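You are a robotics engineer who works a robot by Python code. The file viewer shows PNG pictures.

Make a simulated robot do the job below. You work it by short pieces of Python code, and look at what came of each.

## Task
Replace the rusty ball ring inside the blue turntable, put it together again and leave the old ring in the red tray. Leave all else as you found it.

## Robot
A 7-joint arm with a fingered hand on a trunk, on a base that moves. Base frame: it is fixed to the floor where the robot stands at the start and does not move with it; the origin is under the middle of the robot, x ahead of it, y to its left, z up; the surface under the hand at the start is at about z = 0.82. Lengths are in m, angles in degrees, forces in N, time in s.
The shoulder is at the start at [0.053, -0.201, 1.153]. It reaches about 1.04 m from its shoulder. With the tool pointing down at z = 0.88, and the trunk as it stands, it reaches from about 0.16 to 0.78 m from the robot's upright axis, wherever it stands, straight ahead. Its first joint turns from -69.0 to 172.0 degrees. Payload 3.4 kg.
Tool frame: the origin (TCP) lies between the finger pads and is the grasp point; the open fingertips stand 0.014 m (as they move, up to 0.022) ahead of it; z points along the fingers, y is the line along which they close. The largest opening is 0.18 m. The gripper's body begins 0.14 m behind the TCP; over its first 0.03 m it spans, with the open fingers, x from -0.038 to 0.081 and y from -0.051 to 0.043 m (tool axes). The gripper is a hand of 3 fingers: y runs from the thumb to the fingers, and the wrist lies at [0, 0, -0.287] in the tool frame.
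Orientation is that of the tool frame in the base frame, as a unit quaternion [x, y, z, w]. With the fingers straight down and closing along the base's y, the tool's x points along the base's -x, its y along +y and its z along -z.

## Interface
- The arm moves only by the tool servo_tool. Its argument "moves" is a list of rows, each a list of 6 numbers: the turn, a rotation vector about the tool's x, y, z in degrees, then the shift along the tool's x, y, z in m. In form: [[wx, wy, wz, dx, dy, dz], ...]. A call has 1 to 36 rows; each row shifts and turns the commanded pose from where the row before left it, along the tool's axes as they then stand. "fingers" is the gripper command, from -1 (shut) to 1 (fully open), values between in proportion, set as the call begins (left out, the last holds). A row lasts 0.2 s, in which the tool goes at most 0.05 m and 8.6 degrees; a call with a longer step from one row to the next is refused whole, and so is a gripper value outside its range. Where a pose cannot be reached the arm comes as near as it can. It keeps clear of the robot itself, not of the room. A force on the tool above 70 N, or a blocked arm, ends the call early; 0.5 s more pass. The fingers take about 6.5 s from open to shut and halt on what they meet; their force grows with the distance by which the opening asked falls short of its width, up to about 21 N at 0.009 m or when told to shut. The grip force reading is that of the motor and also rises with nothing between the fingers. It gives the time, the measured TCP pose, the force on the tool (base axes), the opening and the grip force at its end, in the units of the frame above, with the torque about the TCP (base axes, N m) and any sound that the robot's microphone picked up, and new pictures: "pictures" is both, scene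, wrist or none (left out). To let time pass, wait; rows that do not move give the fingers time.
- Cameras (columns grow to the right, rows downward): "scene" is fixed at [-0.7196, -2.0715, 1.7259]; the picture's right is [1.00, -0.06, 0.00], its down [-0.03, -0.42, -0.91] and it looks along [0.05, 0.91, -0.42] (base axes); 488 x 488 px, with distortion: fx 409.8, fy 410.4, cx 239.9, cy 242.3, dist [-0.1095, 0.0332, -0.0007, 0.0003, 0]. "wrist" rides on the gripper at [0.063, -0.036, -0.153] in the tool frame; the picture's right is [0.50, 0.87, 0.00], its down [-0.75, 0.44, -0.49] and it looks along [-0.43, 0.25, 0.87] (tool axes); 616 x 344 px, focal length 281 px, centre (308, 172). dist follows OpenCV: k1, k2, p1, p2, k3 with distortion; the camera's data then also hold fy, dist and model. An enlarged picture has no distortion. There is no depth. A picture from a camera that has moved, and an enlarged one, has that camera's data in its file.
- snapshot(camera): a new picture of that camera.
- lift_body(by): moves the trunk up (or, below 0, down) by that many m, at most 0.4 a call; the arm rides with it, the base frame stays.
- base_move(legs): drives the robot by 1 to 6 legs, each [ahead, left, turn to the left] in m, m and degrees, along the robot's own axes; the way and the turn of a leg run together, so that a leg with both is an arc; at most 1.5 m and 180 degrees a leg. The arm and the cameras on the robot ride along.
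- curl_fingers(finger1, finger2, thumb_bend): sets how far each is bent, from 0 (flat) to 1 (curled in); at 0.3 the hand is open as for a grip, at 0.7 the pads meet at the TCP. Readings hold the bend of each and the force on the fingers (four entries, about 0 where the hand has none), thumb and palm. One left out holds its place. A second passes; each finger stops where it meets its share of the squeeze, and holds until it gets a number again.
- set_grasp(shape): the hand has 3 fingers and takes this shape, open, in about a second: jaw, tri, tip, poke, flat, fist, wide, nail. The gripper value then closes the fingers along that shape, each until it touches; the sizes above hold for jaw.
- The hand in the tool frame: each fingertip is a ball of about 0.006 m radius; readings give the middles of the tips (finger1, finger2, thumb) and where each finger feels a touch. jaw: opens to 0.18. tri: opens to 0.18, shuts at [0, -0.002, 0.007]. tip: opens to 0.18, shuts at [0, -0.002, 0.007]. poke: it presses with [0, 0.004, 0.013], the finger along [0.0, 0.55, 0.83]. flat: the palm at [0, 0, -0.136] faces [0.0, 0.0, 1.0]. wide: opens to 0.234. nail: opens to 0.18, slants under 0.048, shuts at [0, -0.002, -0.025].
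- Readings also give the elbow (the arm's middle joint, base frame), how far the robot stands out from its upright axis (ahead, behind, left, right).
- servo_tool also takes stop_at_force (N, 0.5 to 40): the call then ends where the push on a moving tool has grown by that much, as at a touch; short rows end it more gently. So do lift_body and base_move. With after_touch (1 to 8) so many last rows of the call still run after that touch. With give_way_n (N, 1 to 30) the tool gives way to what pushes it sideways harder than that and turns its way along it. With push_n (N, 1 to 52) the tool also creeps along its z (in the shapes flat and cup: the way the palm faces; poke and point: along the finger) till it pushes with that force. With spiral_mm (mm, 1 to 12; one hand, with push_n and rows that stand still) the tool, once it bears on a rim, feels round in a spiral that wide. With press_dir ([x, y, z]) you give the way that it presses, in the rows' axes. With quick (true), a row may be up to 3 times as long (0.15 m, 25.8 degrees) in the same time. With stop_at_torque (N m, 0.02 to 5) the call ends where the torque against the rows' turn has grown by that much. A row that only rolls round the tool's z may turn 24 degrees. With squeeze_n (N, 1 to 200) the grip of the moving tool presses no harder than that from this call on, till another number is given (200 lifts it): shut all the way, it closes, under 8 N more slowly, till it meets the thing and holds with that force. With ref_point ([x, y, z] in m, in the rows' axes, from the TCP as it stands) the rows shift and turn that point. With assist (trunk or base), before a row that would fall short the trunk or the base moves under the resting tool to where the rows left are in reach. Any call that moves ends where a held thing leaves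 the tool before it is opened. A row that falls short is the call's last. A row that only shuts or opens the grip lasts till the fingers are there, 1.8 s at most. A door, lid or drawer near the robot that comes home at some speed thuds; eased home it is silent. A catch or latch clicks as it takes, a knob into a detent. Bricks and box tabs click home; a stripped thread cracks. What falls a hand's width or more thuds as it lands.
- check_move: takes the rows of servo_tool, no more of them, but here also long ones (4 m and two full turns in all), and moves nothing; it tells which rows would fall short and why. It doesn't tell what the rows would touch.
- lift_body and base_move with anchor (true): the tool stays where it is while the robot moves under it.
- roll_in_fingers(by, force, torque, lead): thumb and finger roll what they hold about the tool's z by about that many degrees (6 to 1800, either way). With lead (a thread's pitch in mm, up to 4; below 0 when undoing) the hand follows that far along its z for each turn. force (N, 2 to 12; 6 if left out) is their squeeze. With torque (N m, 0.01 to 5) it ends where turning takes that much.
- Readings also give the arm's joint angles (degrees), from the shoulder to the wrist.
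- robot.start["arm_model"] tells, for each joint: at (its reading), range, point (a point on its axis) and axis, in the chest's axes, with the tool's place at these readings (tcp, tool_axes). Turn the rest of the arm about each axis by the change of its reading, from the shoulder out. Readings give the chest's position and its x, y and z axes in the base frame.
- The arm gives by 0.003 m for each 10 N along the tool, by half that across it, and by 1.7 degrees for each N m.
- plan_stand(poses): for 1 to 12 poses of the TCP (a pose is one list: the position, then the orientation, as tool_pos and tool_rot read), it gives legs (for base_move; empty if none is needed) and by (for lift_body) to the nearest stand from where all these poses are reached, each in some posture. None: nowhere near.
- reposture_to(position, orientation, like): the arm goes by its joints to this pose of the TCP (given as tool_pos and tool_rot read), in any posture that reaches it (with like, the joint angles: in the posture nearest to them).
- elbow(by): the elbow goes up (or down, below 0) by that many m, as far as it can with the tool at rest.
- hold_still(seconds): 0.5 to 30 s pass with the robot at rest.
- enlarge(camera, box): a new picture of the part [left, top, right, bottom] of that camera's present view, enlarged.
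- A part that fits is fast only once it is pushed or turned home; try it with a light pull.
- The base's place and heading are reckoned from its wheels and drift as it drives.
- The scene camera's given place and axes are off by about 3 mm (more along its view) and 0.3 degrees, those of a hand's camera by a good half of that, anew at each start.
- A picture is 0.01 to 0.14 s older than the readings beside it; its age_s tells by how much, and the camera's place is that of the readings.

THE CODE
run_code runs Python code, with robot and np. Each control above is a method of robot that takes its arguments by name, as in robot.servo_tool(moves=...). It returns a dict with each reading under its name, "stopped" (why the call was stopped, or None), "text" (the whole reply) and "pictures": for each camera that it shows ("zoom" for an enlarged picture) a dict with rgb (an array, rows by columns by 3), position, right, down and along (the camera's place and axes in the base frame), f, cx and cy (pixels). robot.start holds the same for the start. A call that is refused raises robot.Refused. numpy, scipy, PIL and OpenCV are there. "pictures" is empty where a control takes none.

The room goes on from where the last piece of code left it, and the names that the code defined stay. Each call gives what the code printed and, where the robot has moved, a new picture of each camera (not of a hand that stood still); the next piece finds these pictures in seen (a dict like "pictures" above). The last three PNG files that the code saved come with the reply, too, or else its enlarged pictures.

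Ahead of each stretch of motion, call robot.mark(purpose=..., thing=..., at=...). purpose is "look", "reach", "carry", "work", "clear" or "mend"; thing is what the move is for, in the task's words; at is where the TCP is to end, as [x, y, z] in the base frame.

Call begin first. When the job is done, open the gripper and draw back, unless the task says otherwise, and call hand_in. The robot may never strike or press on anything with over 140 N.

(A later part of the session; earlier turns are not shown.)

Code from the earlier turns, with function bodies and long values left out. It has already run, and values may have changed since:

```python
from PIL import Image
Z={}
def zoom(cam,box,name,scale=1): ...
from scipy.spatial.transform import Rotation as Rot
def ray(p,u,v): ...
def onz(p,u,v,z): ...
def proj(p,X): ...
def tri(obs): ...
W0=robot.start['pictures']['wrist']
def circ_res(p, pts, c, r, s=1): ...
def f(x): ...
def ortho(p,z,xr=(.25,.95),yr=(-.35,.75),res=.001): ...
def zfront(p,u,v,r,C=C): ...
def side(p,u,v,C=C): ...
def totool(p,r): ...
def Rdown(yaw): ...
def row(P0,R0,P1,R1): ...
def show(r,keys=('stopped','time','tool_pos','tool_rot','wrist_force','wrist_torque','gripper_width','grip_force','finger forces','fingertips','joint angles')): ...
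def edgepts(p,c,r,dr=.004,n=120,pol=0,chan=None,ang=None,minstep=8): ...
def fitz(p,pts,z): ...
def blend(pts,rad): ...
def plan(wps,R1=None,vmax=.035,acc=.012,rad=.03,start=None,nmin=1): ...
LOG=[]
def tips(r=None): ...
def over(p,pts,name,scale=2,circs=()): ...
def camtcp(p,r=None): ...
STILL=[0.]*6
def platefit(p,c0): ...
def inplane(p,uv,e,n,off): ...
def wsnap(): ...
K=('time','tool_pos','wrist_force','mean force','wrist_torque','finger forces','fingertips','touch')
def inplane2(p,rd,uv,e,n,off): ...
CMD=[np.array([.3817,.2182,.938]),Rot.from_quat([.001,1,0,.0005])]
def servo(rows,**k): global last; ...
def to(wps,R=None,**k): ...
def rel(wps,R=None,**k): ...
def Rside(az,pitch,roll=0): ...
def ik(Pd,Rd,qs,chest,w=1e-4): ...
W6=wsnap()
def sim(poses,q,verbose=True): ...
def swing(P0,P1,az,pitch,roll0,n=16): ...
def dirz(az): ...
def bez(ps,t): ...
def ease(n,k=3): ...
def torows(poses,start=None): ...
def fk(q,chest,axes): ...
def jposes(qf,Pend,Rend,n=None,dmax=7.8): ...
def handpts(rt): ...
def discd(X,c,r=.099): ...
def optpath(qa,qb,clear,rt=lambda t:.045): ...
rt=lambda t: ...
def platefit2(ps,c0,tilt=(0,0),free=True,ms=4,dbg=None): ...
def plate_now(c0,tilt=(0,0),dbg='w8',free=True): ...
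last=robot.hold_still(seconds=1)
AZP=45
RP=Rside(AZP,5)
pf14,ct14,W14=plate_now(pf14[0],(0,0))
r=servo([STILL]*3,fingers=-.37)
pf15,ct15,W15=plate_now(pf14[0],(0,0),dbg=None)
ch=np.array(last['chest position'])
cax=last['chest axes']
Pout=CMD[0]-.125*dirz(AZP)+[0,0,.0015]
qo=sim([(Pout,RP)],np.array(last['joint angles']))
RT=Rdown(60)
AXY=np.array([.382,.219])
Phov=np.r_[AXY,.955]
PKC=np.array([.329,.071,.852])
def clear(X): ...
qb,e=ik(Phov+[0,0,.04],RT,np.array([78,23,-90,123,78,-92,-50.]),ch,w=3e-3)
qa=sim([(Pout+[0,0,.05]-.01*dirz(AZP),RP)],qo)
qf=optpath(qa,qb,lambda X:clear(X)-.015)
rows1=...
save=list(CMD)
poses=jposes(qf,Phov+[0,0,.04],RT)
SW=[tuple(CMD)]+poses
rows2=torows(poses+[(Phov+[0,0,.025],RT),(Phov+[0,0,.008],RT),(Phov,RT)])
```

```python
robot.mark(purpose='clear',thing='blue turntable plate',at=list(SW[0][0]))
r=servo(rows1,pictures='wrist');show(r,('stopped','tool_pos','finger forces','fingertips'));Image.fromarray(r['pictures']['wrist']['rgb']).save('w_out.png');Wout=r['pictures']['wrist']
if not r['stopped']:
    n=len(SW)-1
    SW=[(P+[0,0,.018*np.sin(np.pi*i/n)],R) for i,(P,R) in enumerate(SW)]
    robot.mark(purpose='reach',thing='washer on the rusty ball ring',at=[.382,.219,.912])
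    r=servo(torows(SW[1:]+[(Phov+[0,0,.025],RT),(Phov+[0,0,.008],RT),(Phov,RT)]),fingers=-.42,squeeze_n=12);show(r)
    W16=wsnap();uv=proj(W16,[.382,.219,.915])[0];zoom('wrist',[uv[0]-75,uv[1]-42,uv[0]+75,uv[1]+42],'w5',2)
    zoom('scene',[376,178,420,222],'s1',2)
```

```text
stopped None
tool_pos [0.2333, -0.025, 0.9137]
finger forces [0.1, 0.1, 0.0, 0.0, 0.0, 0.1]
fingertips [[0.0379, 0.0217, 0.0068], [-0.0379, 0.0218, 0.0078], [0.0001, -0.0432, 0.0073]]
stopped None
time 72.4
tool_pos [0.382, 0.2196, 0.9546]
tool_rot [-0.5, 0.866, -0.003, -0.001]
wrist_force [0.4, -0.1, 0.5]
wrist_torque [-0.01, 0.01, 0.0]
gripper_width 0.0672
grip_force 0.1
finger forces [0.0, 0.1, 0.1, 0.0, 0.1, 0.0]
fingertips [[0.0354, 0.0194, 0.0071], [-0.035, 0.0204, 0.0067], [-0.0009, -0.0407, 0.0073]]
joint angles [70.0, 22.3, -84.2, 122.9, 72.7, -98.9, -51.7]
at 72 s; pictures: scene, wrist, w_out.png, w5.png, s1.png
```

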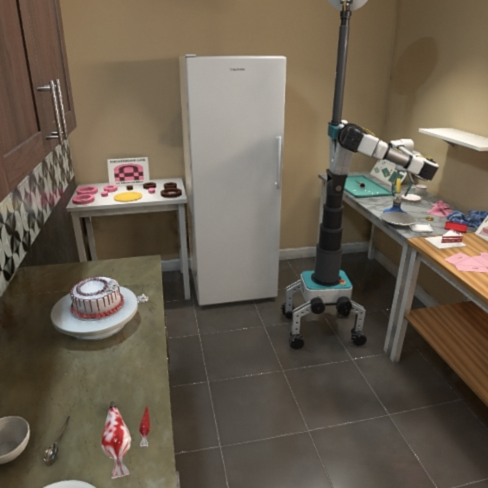

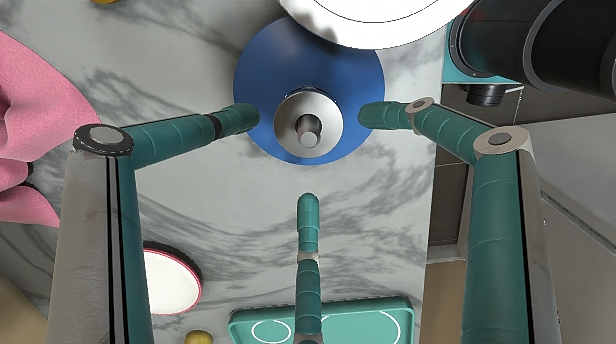

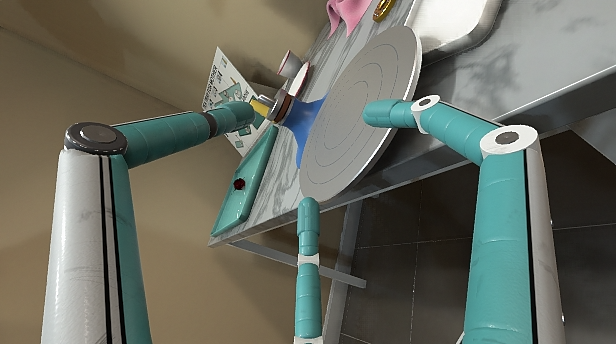

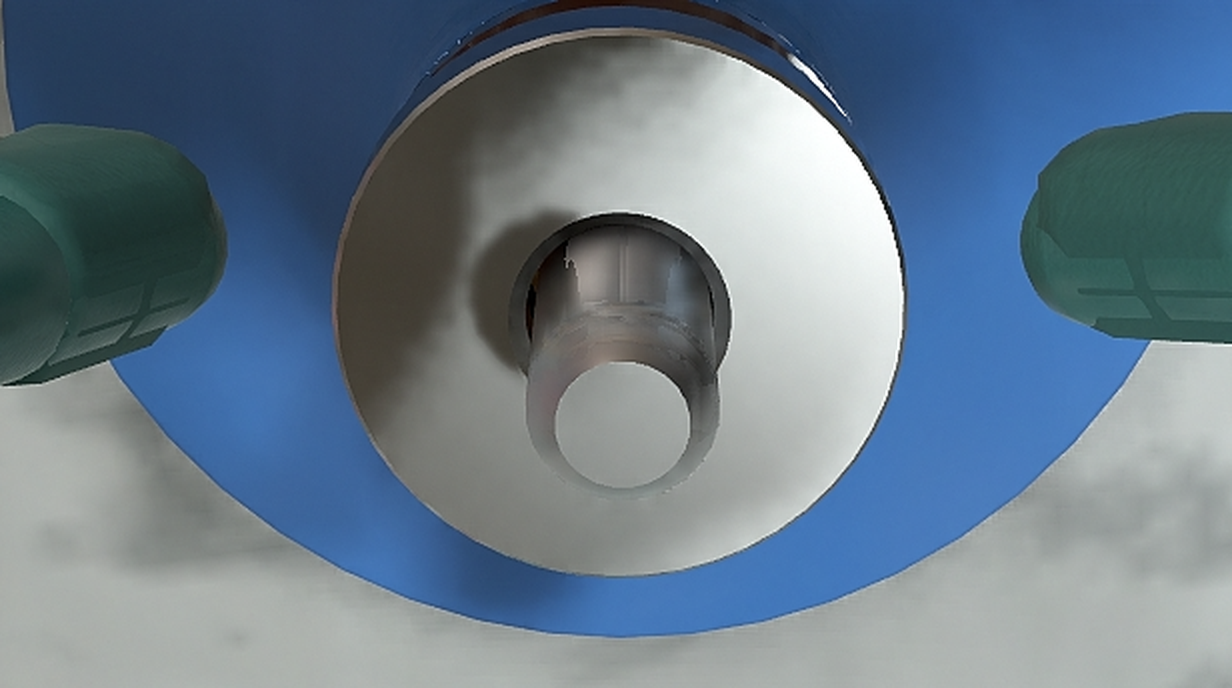

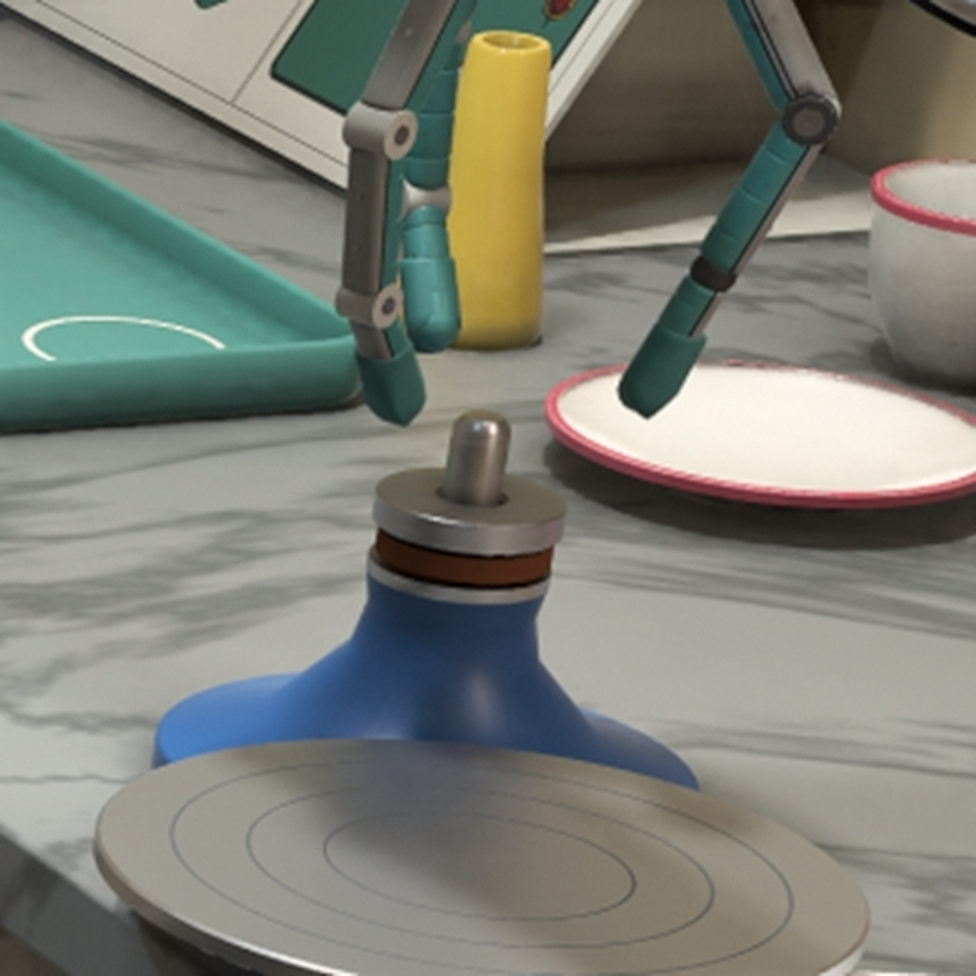

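```python
p=Z['w5']
def manual(p,pts,z):return fitz(p,np.array(pts)/2,z)
wo=[(332,300),(352,200),(400,122),(480,60),(620,28),(740,50),(840,122),(892,210),(908,300),(880,420),(800,520),(700,568),(620,576),(520,560),(430,510),(360,410)]
sp=[(555,425),(575,380),(622,361),(670,380),(690,425),(670,470),(622,488),(575,470)]
print(manual(p,wo,.911),manual(p,sp,.936),camtcp(W16),CMD[0])
print(manual(p,sp,.934),manual(p,[(510,320),(540,245),(620,211),(700,245),(731,320),(722,365),(520,365)],.9115))
```

```text
(array([0.3816, 0.218 , 0.0259]), np.float64(8.663209796205829e-05), 16) (array([0.3814, 0.2181, 0.0054]), np.float64(1.7420498954503344e-05), 8) [0.3821 0.2187 0.9542] [0.382 0.219 0.955]
(array([0.3814, 0.2189, 0.0055]), np.float64(1.7612548919935297e-05), 8) (array([0.3816, 0.2181, 0.01  ]), np.float64(8.057831748075651e-05), 7)
at 72 s; pictures: none, as the robot has not moved
```

```python
AXY=np.array([.3818,.218])
r=servo(to([np.r_[AXY,.9115]],RT,vmax=.015,acc=.006));show(r,('stopped','tool_pos','finger forces'))
r=servo([STILL]*4,fingers=-.72,squeeze_n=14);show(r,('stopped','gripper_width','grip_force')+K)
def wz(X,name='w5',h=75):
    w=wsnap();uv=proj(w,np.array(X))[0];return zoom('wrist',[uv[0]-h,uv[1]-h*.558,uv[0]+h,uv[1]+h*.558],name,2)
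p=wz(np.r_[AXY,.911],h=100);print(camtcp(p))
zoom('scene',[380,182,414,216],'s1',2)
```

```text
stopped None
tool_pos [0.3819, 0.2178, 0.9112]
finger forces [0.0, 0.0, 0.0, 0.0, 0.0, 0.0]
stopped None
gripper_width 0.048
grip_force 14.1
time 75.6
tool_pos [0.3819, 0.2176, 0.911]
wrist_force [-0.9, -0.2, 0.0]
mean force [-0.23, -0.01, -0.03]
wrist_torque [0.0, -0.01, 0.03]
finger forces [11.8, 12.3, 0.1, 0.0, 12.9, 0.0]
fingertips [[0.0249, 0.0153, 0.0069], [-0.0253, 0.0154, 0.0071], [-0.0006, -0.0281, 0.0058]]
touch [[0.0223, 0.0121, 0.007], [-0.0217, 0.0145, 0.0073], [0.0007, -0.0253, 0.0057]]
>> touch: [[0.0223, 0.0121, 0.007], [-0.0217, 0.0145, 0.0073], [0.0007, -0.0253, 0.0057]]
[0.3809 0.2163 0.9109]
at 76 s; pictures: scene, wrist, w5.png, s1.png
```

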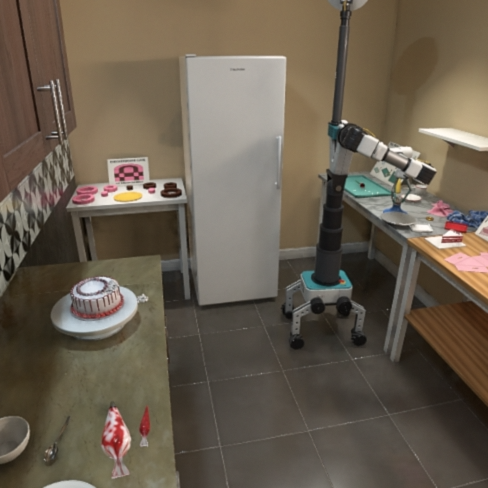

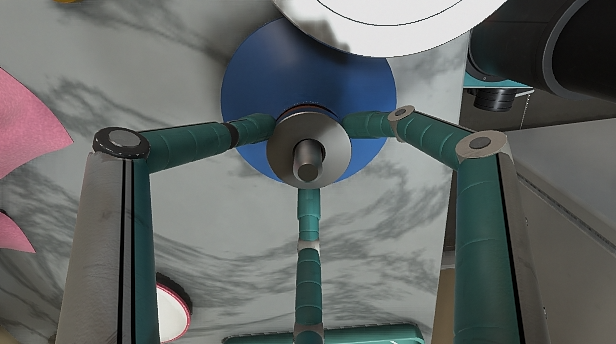

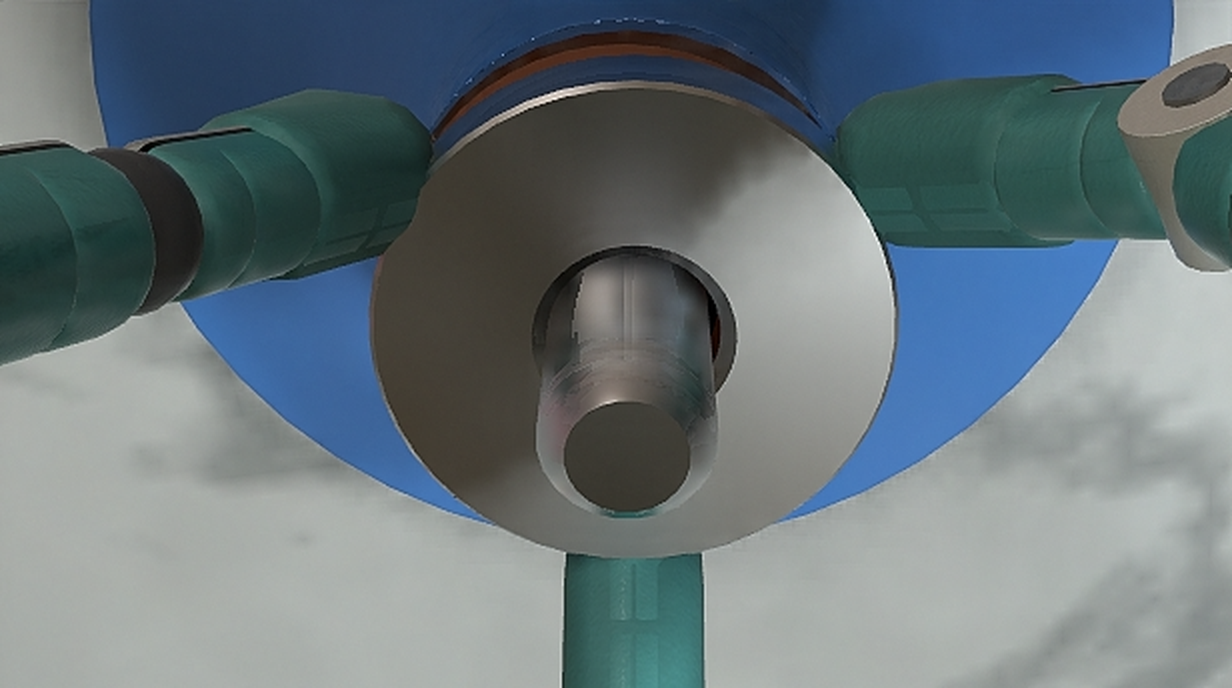

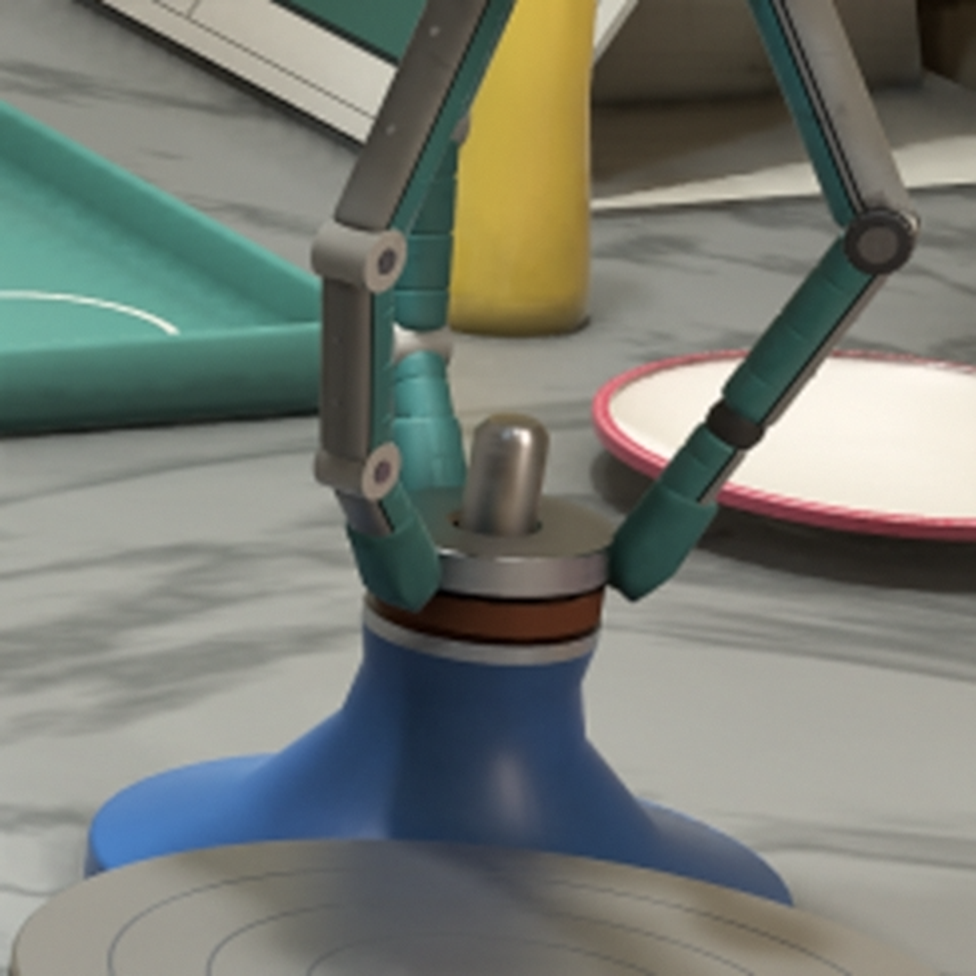

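```python
WP=np.array([.51,.225])
robot.mark(purpose='carry',thing='washer',at=[.51,.225,.834])
r=servo(to([np.r_[AXY,.952]],RT,vmax=.009,acc=.003));show(r,('stopped','gripper_width')+K)
p=wz(np.r_[AXY,.95],h=100);print(camtcp(p));WASH_TOP=p
zoom('scene',[380,180,414,214],'s1',2)
if not r['stopped'] and min(r['finger forces'][i] for i in(0,1,4))>6:
    r=servo(to([np.r_[AXY,.965],np.r_[WP,.945],np.r_[WP,.843]],RT,vmax=.03,acc=.01,rad=[.01,.06]));show(r,('stopped','tool_pos','touch'))
    r=servo(to([np.r_[WP,.830]],RT,vmax=.002,acc=.002),stop_at_force=2.5);show(r,('stopped','gripper_width')+K)
    zoom('scene',[400,190,434,224],'s2',2)
```

```text
stopped None
gripper_width 0.0476
time 77.6
tool_pos [0.3814, 0.218, 0.9528]
wrist_force [0.5, -0.1, -1.0]
mean force None
wrist_torque [0.0, 0.03, -0.04]
finger forces [11.7, 12.4, 0.1, 0.0, 12.9, 0.1]
fingertips [[0.0249, 0.0153, 0.0069], [-0.0253, 0.0154, 0.0071], [-0.0006, -0.0281, 0.0058]]
touch [[0.0218, 0.0121, 0.0069], [-0.0221, 0.0139, 0.007], [0.0003, -0.0246, 0.0057]]
>> touch: [[0.0218, 0.0121, 0.0069], [-0.0221, 0.0139, 0.007], [0.0003, -0.0246, 0.0057]]
[0.3818 0.2178 0.9538]
stopped None
tool_pos [0.5101, 0.2241, 0.8442]
touch [[0.0218, 0.0117, 0.0066], [-0.0216, 0.014, 0.0074], [0.0002, -0.0246, 0.0052]]
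>> touch: [[0.0218, 0.0117, 0.0066], [-0.0216, 0.014, 0.0074], [0.0002, -0.0246, 0.0052]]
stopped stopped in row 8: the force on the tool changed by as much as was asked; the commanded pose now lies on the row's line, as far along as the tool got
gripper_width 0.0485
time 82.3
tool_pos [0.5093, 0.2261, 0.8342]
wrist_force [-0.4, -0.2, -1.2]
mean force None
wrist_torque [-0.01, 0.0, 0.01]
finger forces [12.1, 13.2, 0.1, 0.0, 13.2, 0.0]
fingertips [[0.0246, 0.0138, 0.0062], [-0.025, 0.0147, 0.0056], [-0.0001, -0.0288, 0.0057]]
touch [[0.0211, 0.0123, 0.0074], [-0.0216, 0.013, 0.0064], [-0.0004, -0.0251, 0.006]]
>> touch: [[0.0211, 0.0123, 0.0074], [-0.0216, 0.013, 0.0064], [-0.0004, -0.0251, 0.006]]
at 82 s; pictures: scene, wrist, w5.png, s1.png, s2.png
```

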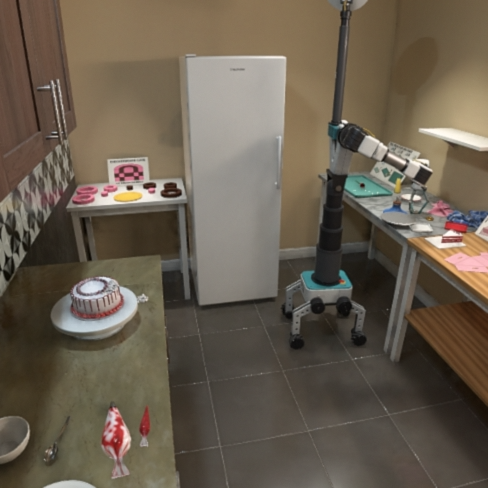

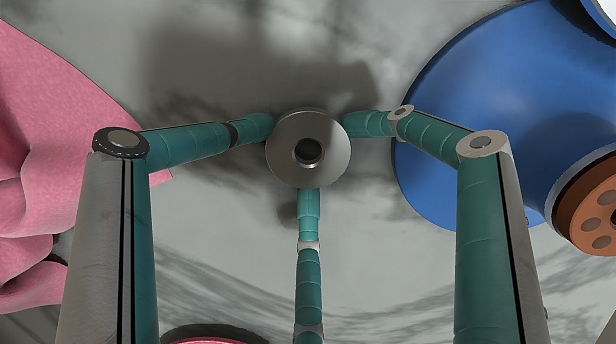

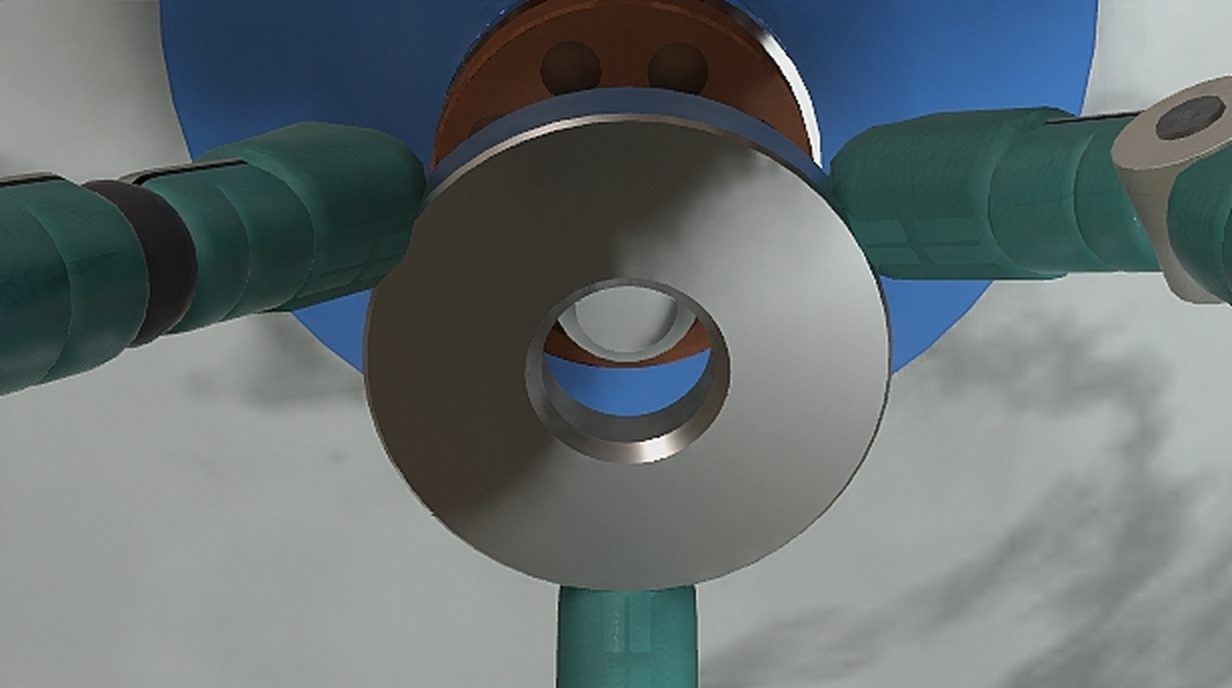

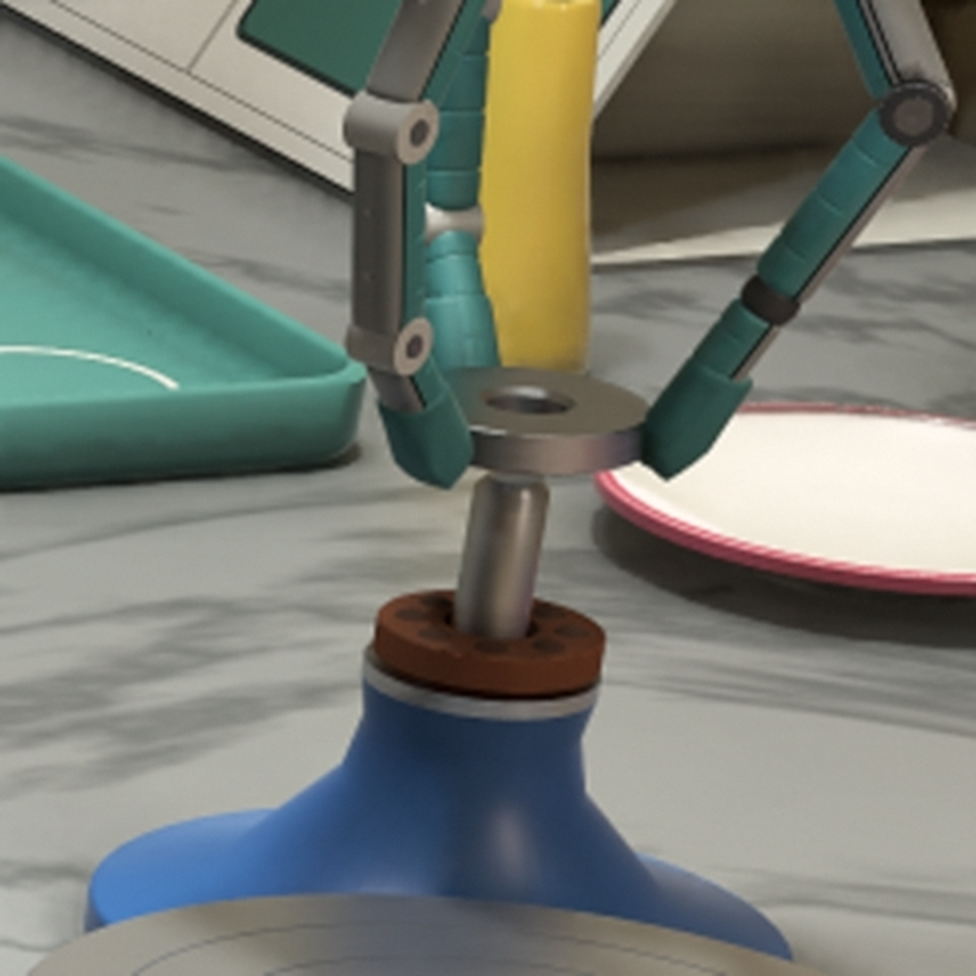

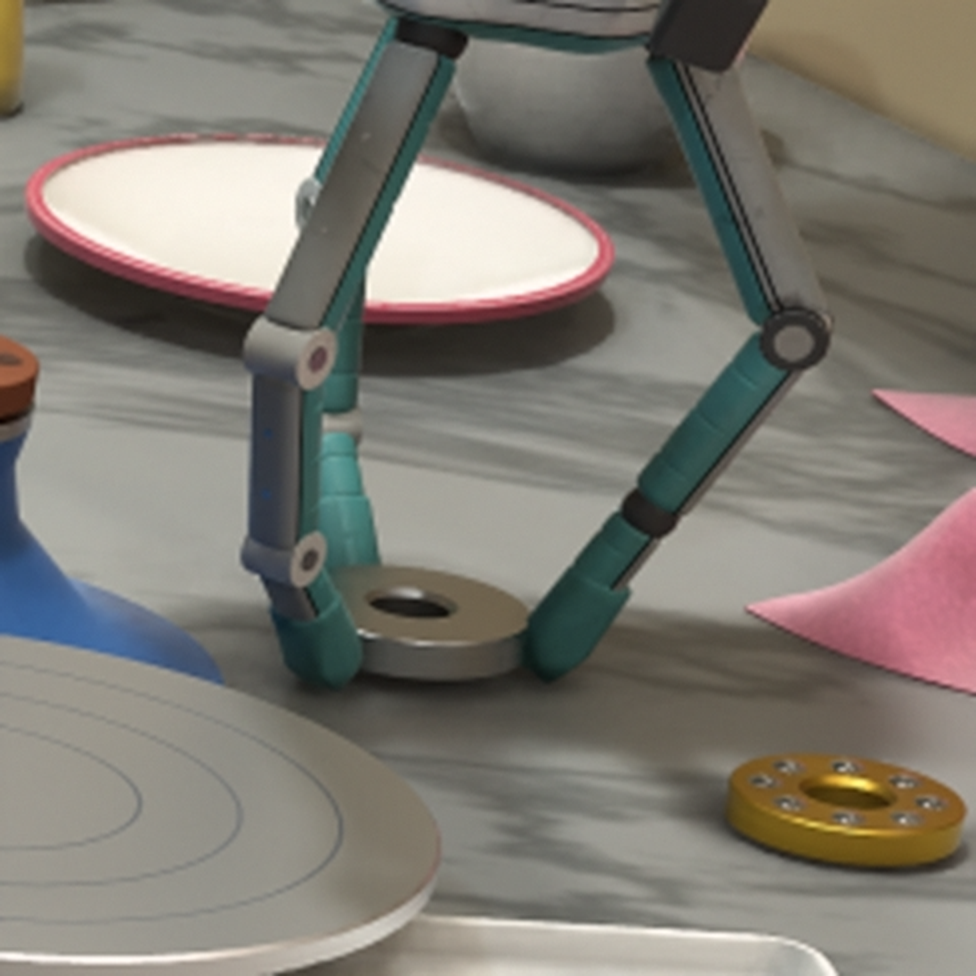

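```python
def servo(rows,**k):
    global last
    last=robot.servo_tool(moves=rows,**k);LOG.append(last)
    M=np.array(last['tool_pos'])
    if "on the row's line" in last['text']:
        P,R=CMD;best=(9,None,None)
        for w in rows:
            d=R.apply(w[3:]);t=np.clip((M-P)@d/max(d@d,1e-12),0,1);e=np.linalg.norm(P+t*d-M)
            if e<best[0]:best=(e,P+t*d,R*Rot.from_rotvec(t*np.radians(w[:3])))
            P=P+d;R=R*Rot.from_rotvec(np.radians(w[:3]))
        CMD[:]=best[1:]
    elif last['stopped'] or 'commanded pose is now' in last['text'] or 'push_n' in k or 'give_way_n' in k:
        CMD[0]=M;CMD[1]=Rot.from_quat(last['tool_rot'])
    else:
        for w in rows:
            CMD[0]=CMD[0]+CMD[1].apply(w[3:]);CMD[1]=CMD[1]*Rot.from_rotvec(np.radians(w[:3]))
    return last
CMD[:]=[np.r_[WP,.834],RT]
robot.mark(purpose='clear',thing='washer',at=[.51,.225,.9])
r=servo([STILL],fingers=-.43);show(r,('stopped','tool_pos','gripper_width','finger forces'))
robot.mark(purpose='reach',thing='rusty ball ring',at=[.382,.218,.9025])
r=servo(to([np.r_[WP,.97],np.r_[AXY,.975],np.r_[AXY,.925]],RT,vmax=.035,acc=.012,rad=[.07,.025]));show(r,('stopped','tool_pos','gripper_width','finger forces'))
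p=wz(np.r_[AXY,.9],h=85);print(camtcp(p),CMD[0])
e=edgepts(p,(.3816,.218,.901),.0235,.004,pol=-1,chan=(1,0,-1),minstep=2,ang=lambda a:a<200 or a>340);print(fitz(p,e,.901))
zoom('scene',[380,180,434,234],'s1',2)
```

```text
stopped None
tool_pos [0.5095, 0.2258, 0.8345]
gripper_width 0.0666
finger forces [0.1, 1.5, 0.0, 0.0, 0.1, 0.0]
>> touch: [-, [-0.0342, 0.0207, 0.0141], -]
stopped None
tool_pos [0.3807, 0.2175, 0.9247]
gripper_width 0.0667
finger forces [0.1, 0.0, 0.1, 0.1, 0.0, 0.1]
[0.3817 0.2188 0.9255] [0.3818 0.218  0.925 ]
(array([0.3823, 0.2194, 0.0239]), np.float64(5.723787271065539e-05), 73)
at 87 s; pictures: scene, wrist, w5.png, s1.png
```

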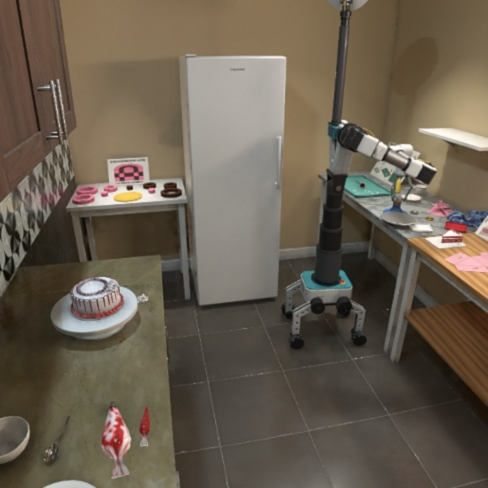

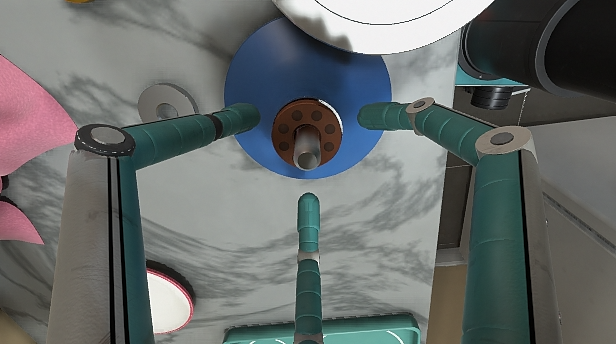

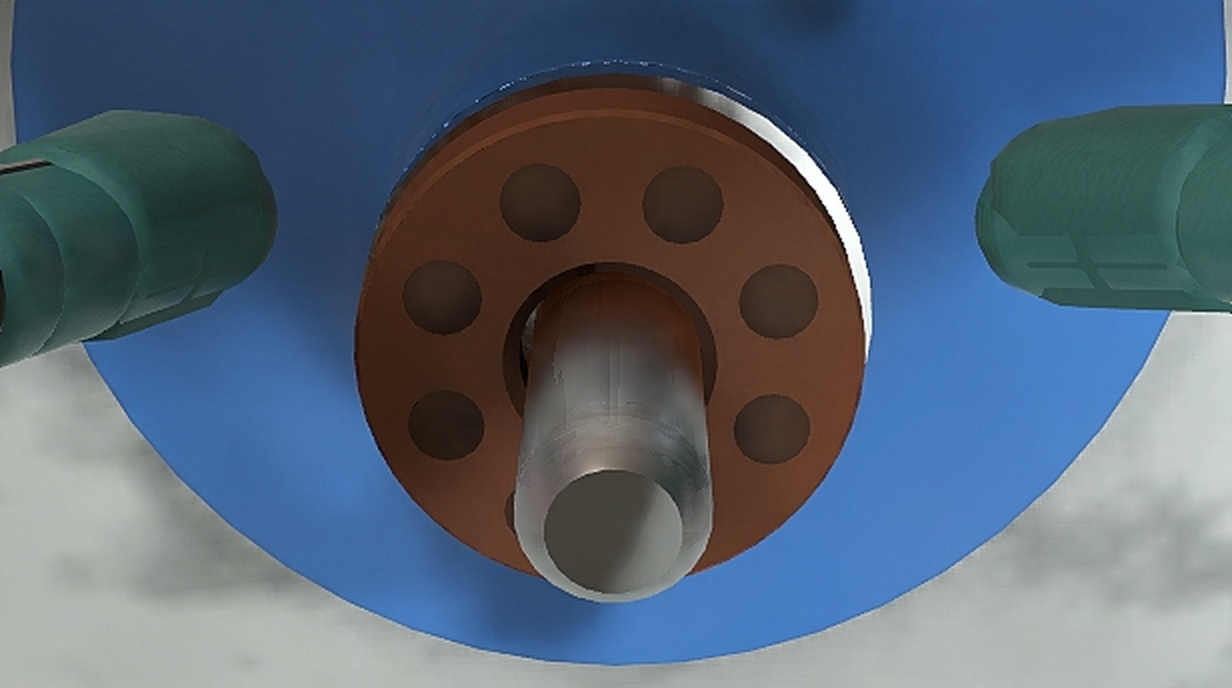

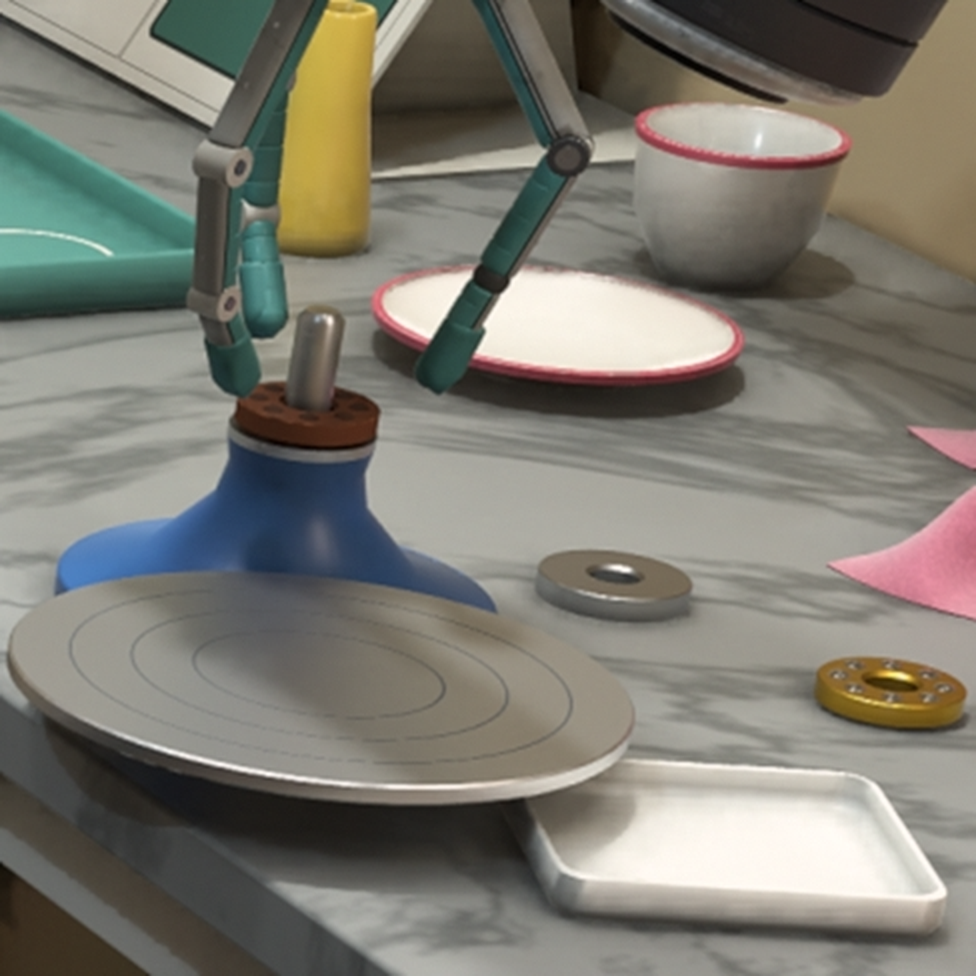

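```python
AXY=np.array([.382,.218])
r=servo(to([np.r_[AXY,.9023]],RT,vmax=.012,acc=.006))
r=servo([STILL]*3,fingers=-.75,squeeze_n=14);show(r,('stopped','gripper_width','grip_force')+K)
RING_SEAT=wz(np.r_[AXY,.9],name='w6',h=100)
RTR=np.array([.637,-.028])
robot.mark(purpose='carry',thing='rusty ball ring',at=[.637,-.028,.837])
r=servo(to([np.r_[AXY,.952]],RT,vmax=.01,acc=.003));show(r,('stopped','gripper_width')+K)
RING_TOP=wz(np.r_[AXY,.95],name='w6',h=100);print(camtcp(RING_TOP))
RING_TOP_S=zoom('scene',[380,180,414,214],'s1',2)
if not r['stopped'] and min(r['finger forces'][i] for i in(0,1,4))>6:
    r=servo(to([np.r_[AXY,.962],(.43,.175,.96),(.52,.085,.89),np.r_[RTR,.882],np.r_[RTR,.862]],RT,vmax=.035,acc=.012,rad=[.008,.04,.05,.02]));show(r,('stopped','tool_pos','touch'))
    p=wz(np.r_[RTR,.83],h=160)
    Image.fromarray(ortho(wsnap(),.8425,xr=(.53,.75),yr=(-.14,.1),res=.0003)).save('o1.png')
    zoom('scene',[430,200,480,250],'s2',2)
```

```text
stopped None
gripper_width 0.0439
grip_force 13.9
time 89.1
tool_pos [0.3817, 0.2174, 0.9024]
wrist_force [0.3, -0.5, -0.3]
mean force [0.11, 0.07, 0.14]
wrist_torque [0.07, 0.02, -0.01]
finger forces [11.6, 12.6, 0.1, 0.0, 12.4, 0.1]
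fingertips [[0.0232, 0.0137, 0.0066], [-0.0242, 0.014, 0.0066], [-0.0002, -0.0258, 0.0061]]
touch [[0.0203, 0.0105, 0.0073], [-0.0215, 0.013, 0.0077], [0.0001, -0.0214, 0.0064]]
>> touch: [[0.0203, 0.0105, 0.0073], [-0.0215, 0.013, 0.0077], [0.0001, -0.0214, 0.0064]]
stopped None
gripper_width 0.0439
time 91.3
tool_pos [0.3821, 0.2173, 0.9531]
wrist_force [-0.5, -0.6, 0.0]
mean force None
wrist_torque [-0.02, 0.02, -0.02]
finger forces [11.8, 12.1, 0.0, 0.1, 12.5, 0.0]
fingertips [[0.0232, 0.0137, 0.0066], [-0.0242, 0.014, 0.0066], [-0.0002, -0.0258, 0.0061]]
touch [[0.0205, 0.0106, 0.0073], [-0.0206, 0.0132, 0.0076], [0.0007, -0.0217, 0.006]]
>> touch: [[0.0205, 0.0106, 0.0073], [-0.0206, 0.0132, 0.0076], [0.0007, -0.0217, 0.006]]
[0.3827 0.2179 0.9533]
stopped None
tool_pos [0.636, -0.0282, 0.8641]
touch [[0.0202, 0.0112, 0.007], [-0.0206, 0.0126, 0.0066], [0.0001, -0.022, 0.0068]]
>> touch: [[0.0202, 0.0112, 0.007], [-0.0206, 0.0126, 0.0066], [0.0001, -0.022, 0.0068]]
at 95 s; pictures: scene, wrist, w5.png, o1.png, s2.png
```

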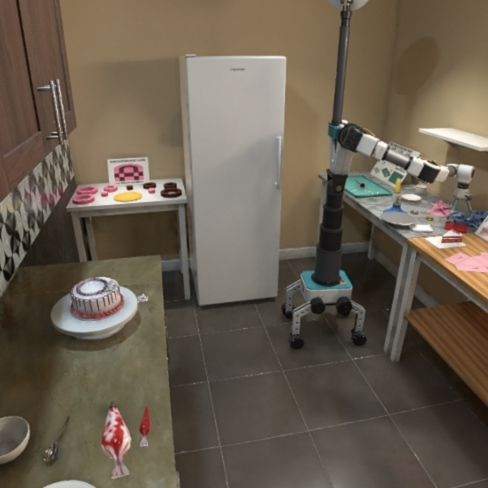

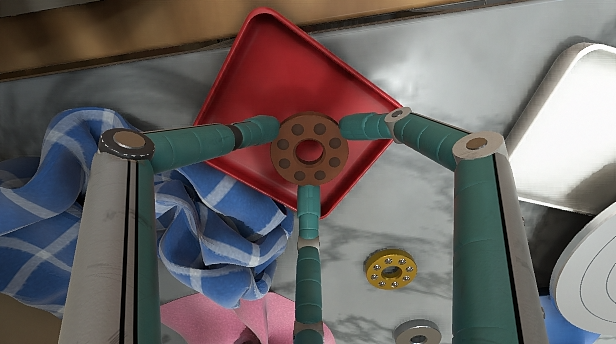

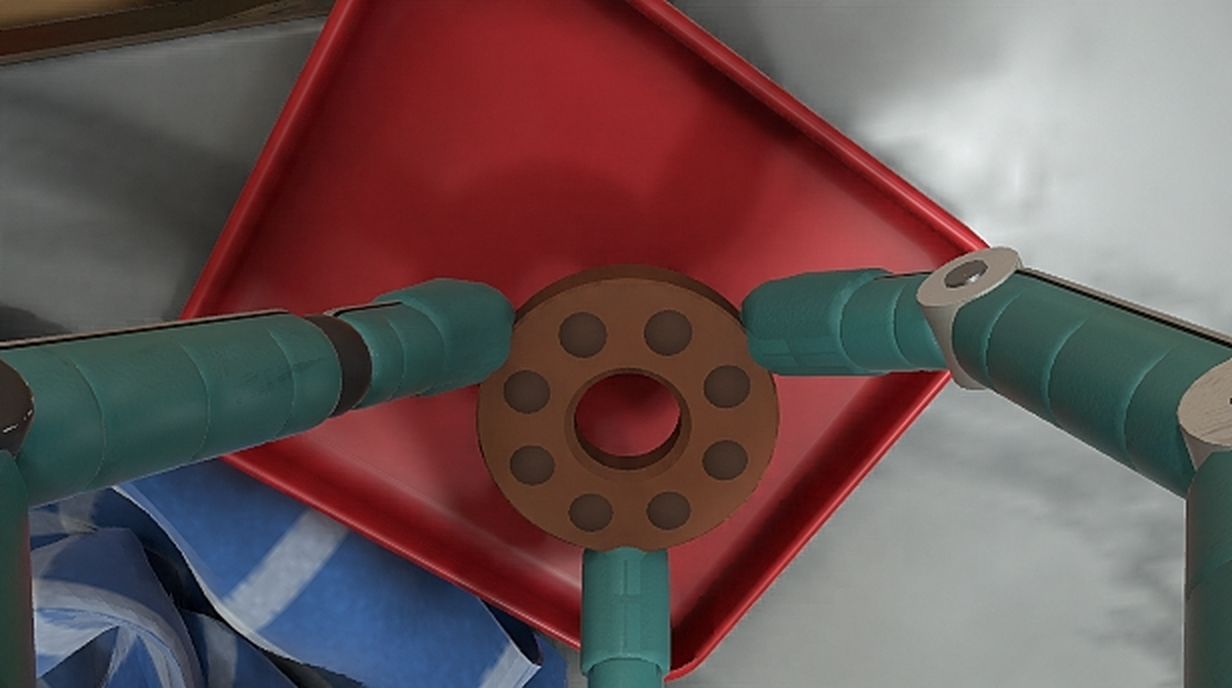

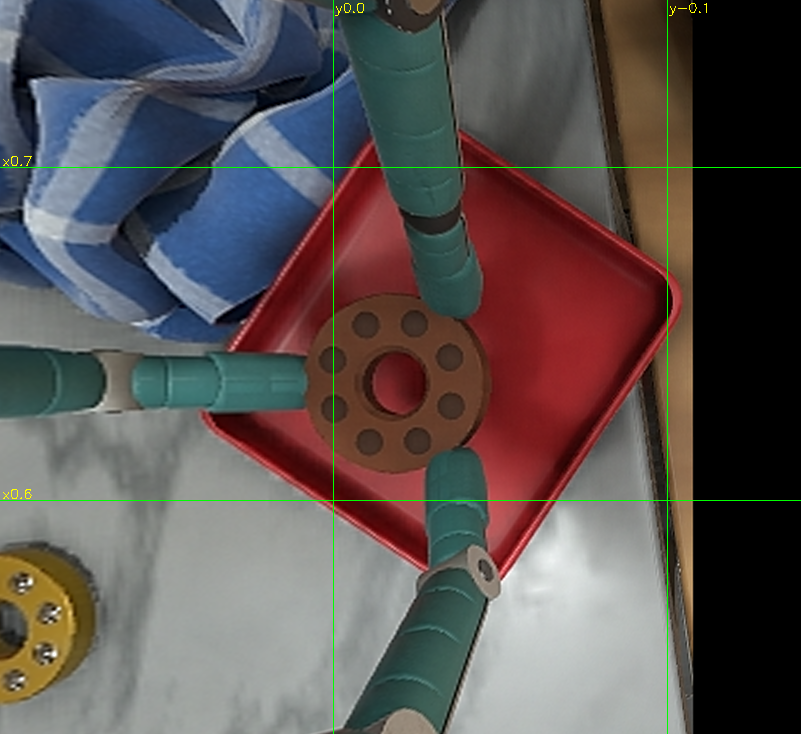

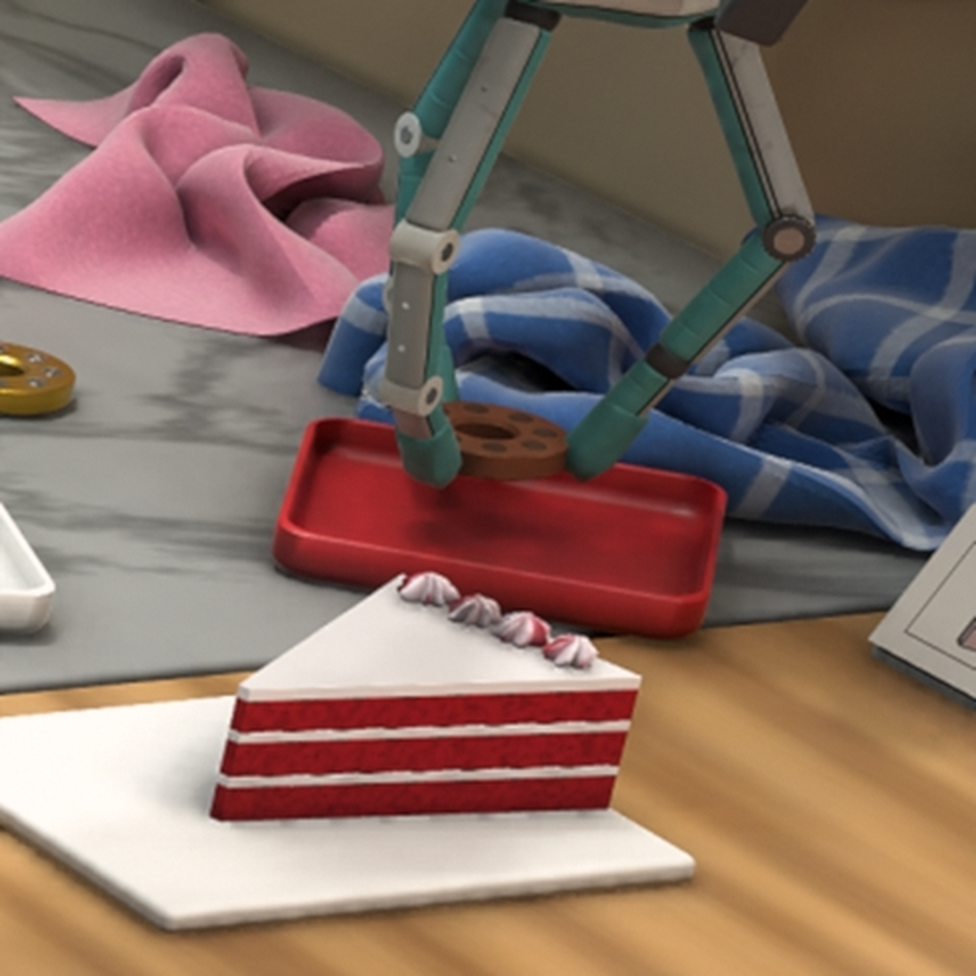

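```python
w=wsnap();uv=proj(w,[.556,.115,.832])[0];p=zoom('wrist',[uv[0]-60,uv[1]-34,uv[0]+60,uv[1]+34],'w6')
e=edgepts(p,(.556,.115,.832),.0237,.005,pol=-1,chan=(1,0,-1),minstep=3,ang=lambda a:10<a<210);nr=fitz(p,e,.832);print(nr)
RTR=np.array([.641,-.031])
r=servo(to([np.r_[RTR,.852],np.r_[RTR,.833]],RT,vmax=.003,acc=.003,rad=.005),stop_at_force=2.5);show(r,('stopped','gripper_width')+K);print(CMD[0])
robot.mark(purpose='clear',thing='rusty ball ring',at=[.641,-.031,.88])
r=servo([STILL],fingers=-.53);show(r,('stopped','tool_pos','gripper_width','finger forces'))
r=servo(to([np.r_[RTR,.862]],RT,vmax=.02,acc=.012))
NR=nr[0][:2]
robot.mark(purpose='reach',thing='new ball ring',at=[NR[0],NR[1],.8345])
r=servo(to([np.r_[RTR,.888],(.585,.02,.888),np.r_[NR,.888],np.r_[NR,.856]],RT,vmax=.035,acc=.012,rad=[.02,.04,.025]),fingers=-.45);show(r,('stopped','tool_pos','gripper_width'))
p=wz(np.r_[NR,.832],h=85);print(camtcp(p),CMD[0])
e=edgepts(p,np.r_[NR,.832],.0237,.005,pol=-1,chan=(1,0,-1),minstep=2,ang=lambda a:a<200 or a>340);print(fitz(p,e,.832),fitz(p,e,.833))
zoom('scene',[410,190,470,250],'s2',2)
```

```text
(array([0.5561, 0.1136, 0.0236]), np.float64(4.3551071958193924e-05), 66)
stopped stopped in row 11: the force on the tool changed by as much as was asked; the commanded pose now lies on the row's line, as far along as the tool got
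gripper_width 0.0437
time 97.4
tool_pos [0.6414, -0.0328, 0.8398]
wrist_force [-0.1, -0.2, 0.0]
mean force None
wrist_torque [-0.02, -0.02, 0.0]
finger forces [12.0, 12.9, 0.1, 0.0, 13.0, 0.0]
fingertips [[0.0229, 0.0134, 0.0067], [-0.0242, 0.014, 0.0066], [-0.0002, -0.0258, 0.0061]]
touch [[0.0209, 0.0106, 0.0069], [-0.021, 0.0122, 0.0069], [-0.0002, -0.0233, 0.0063]]
>> touch: [[0.0209, 0.0106, 0.0069], [-0.021, 0.0122, 0.0069], [-0.0002, -0.0233, 0.0063]]
[ 0.641  -0.031   0.8398]
stopped None
tool_pos [0.6396, -0.0323, 0.8396]
gripper_width 0.0539
finger forces [0.1, 0.0, 0.0, 0.0, 0.0, 0.0]
stopped None
tool_pos [0.5557, 0.1143, 0.8538]
gripper_width 0.0634
[0.5552 0.112  0.8547] [0.5561 0.1136 0.856 ]
(array([0.5558, 0.1124, 0.0236]), np.float64(4.9042528418224984e-05), 73) (array([0.5558, 0.112 , 0.0234]), np.float64(4.877560178184401e-05), 73)
at 103 s; pictures: scene, wrist, w6.png, w5.png, s2.png
```

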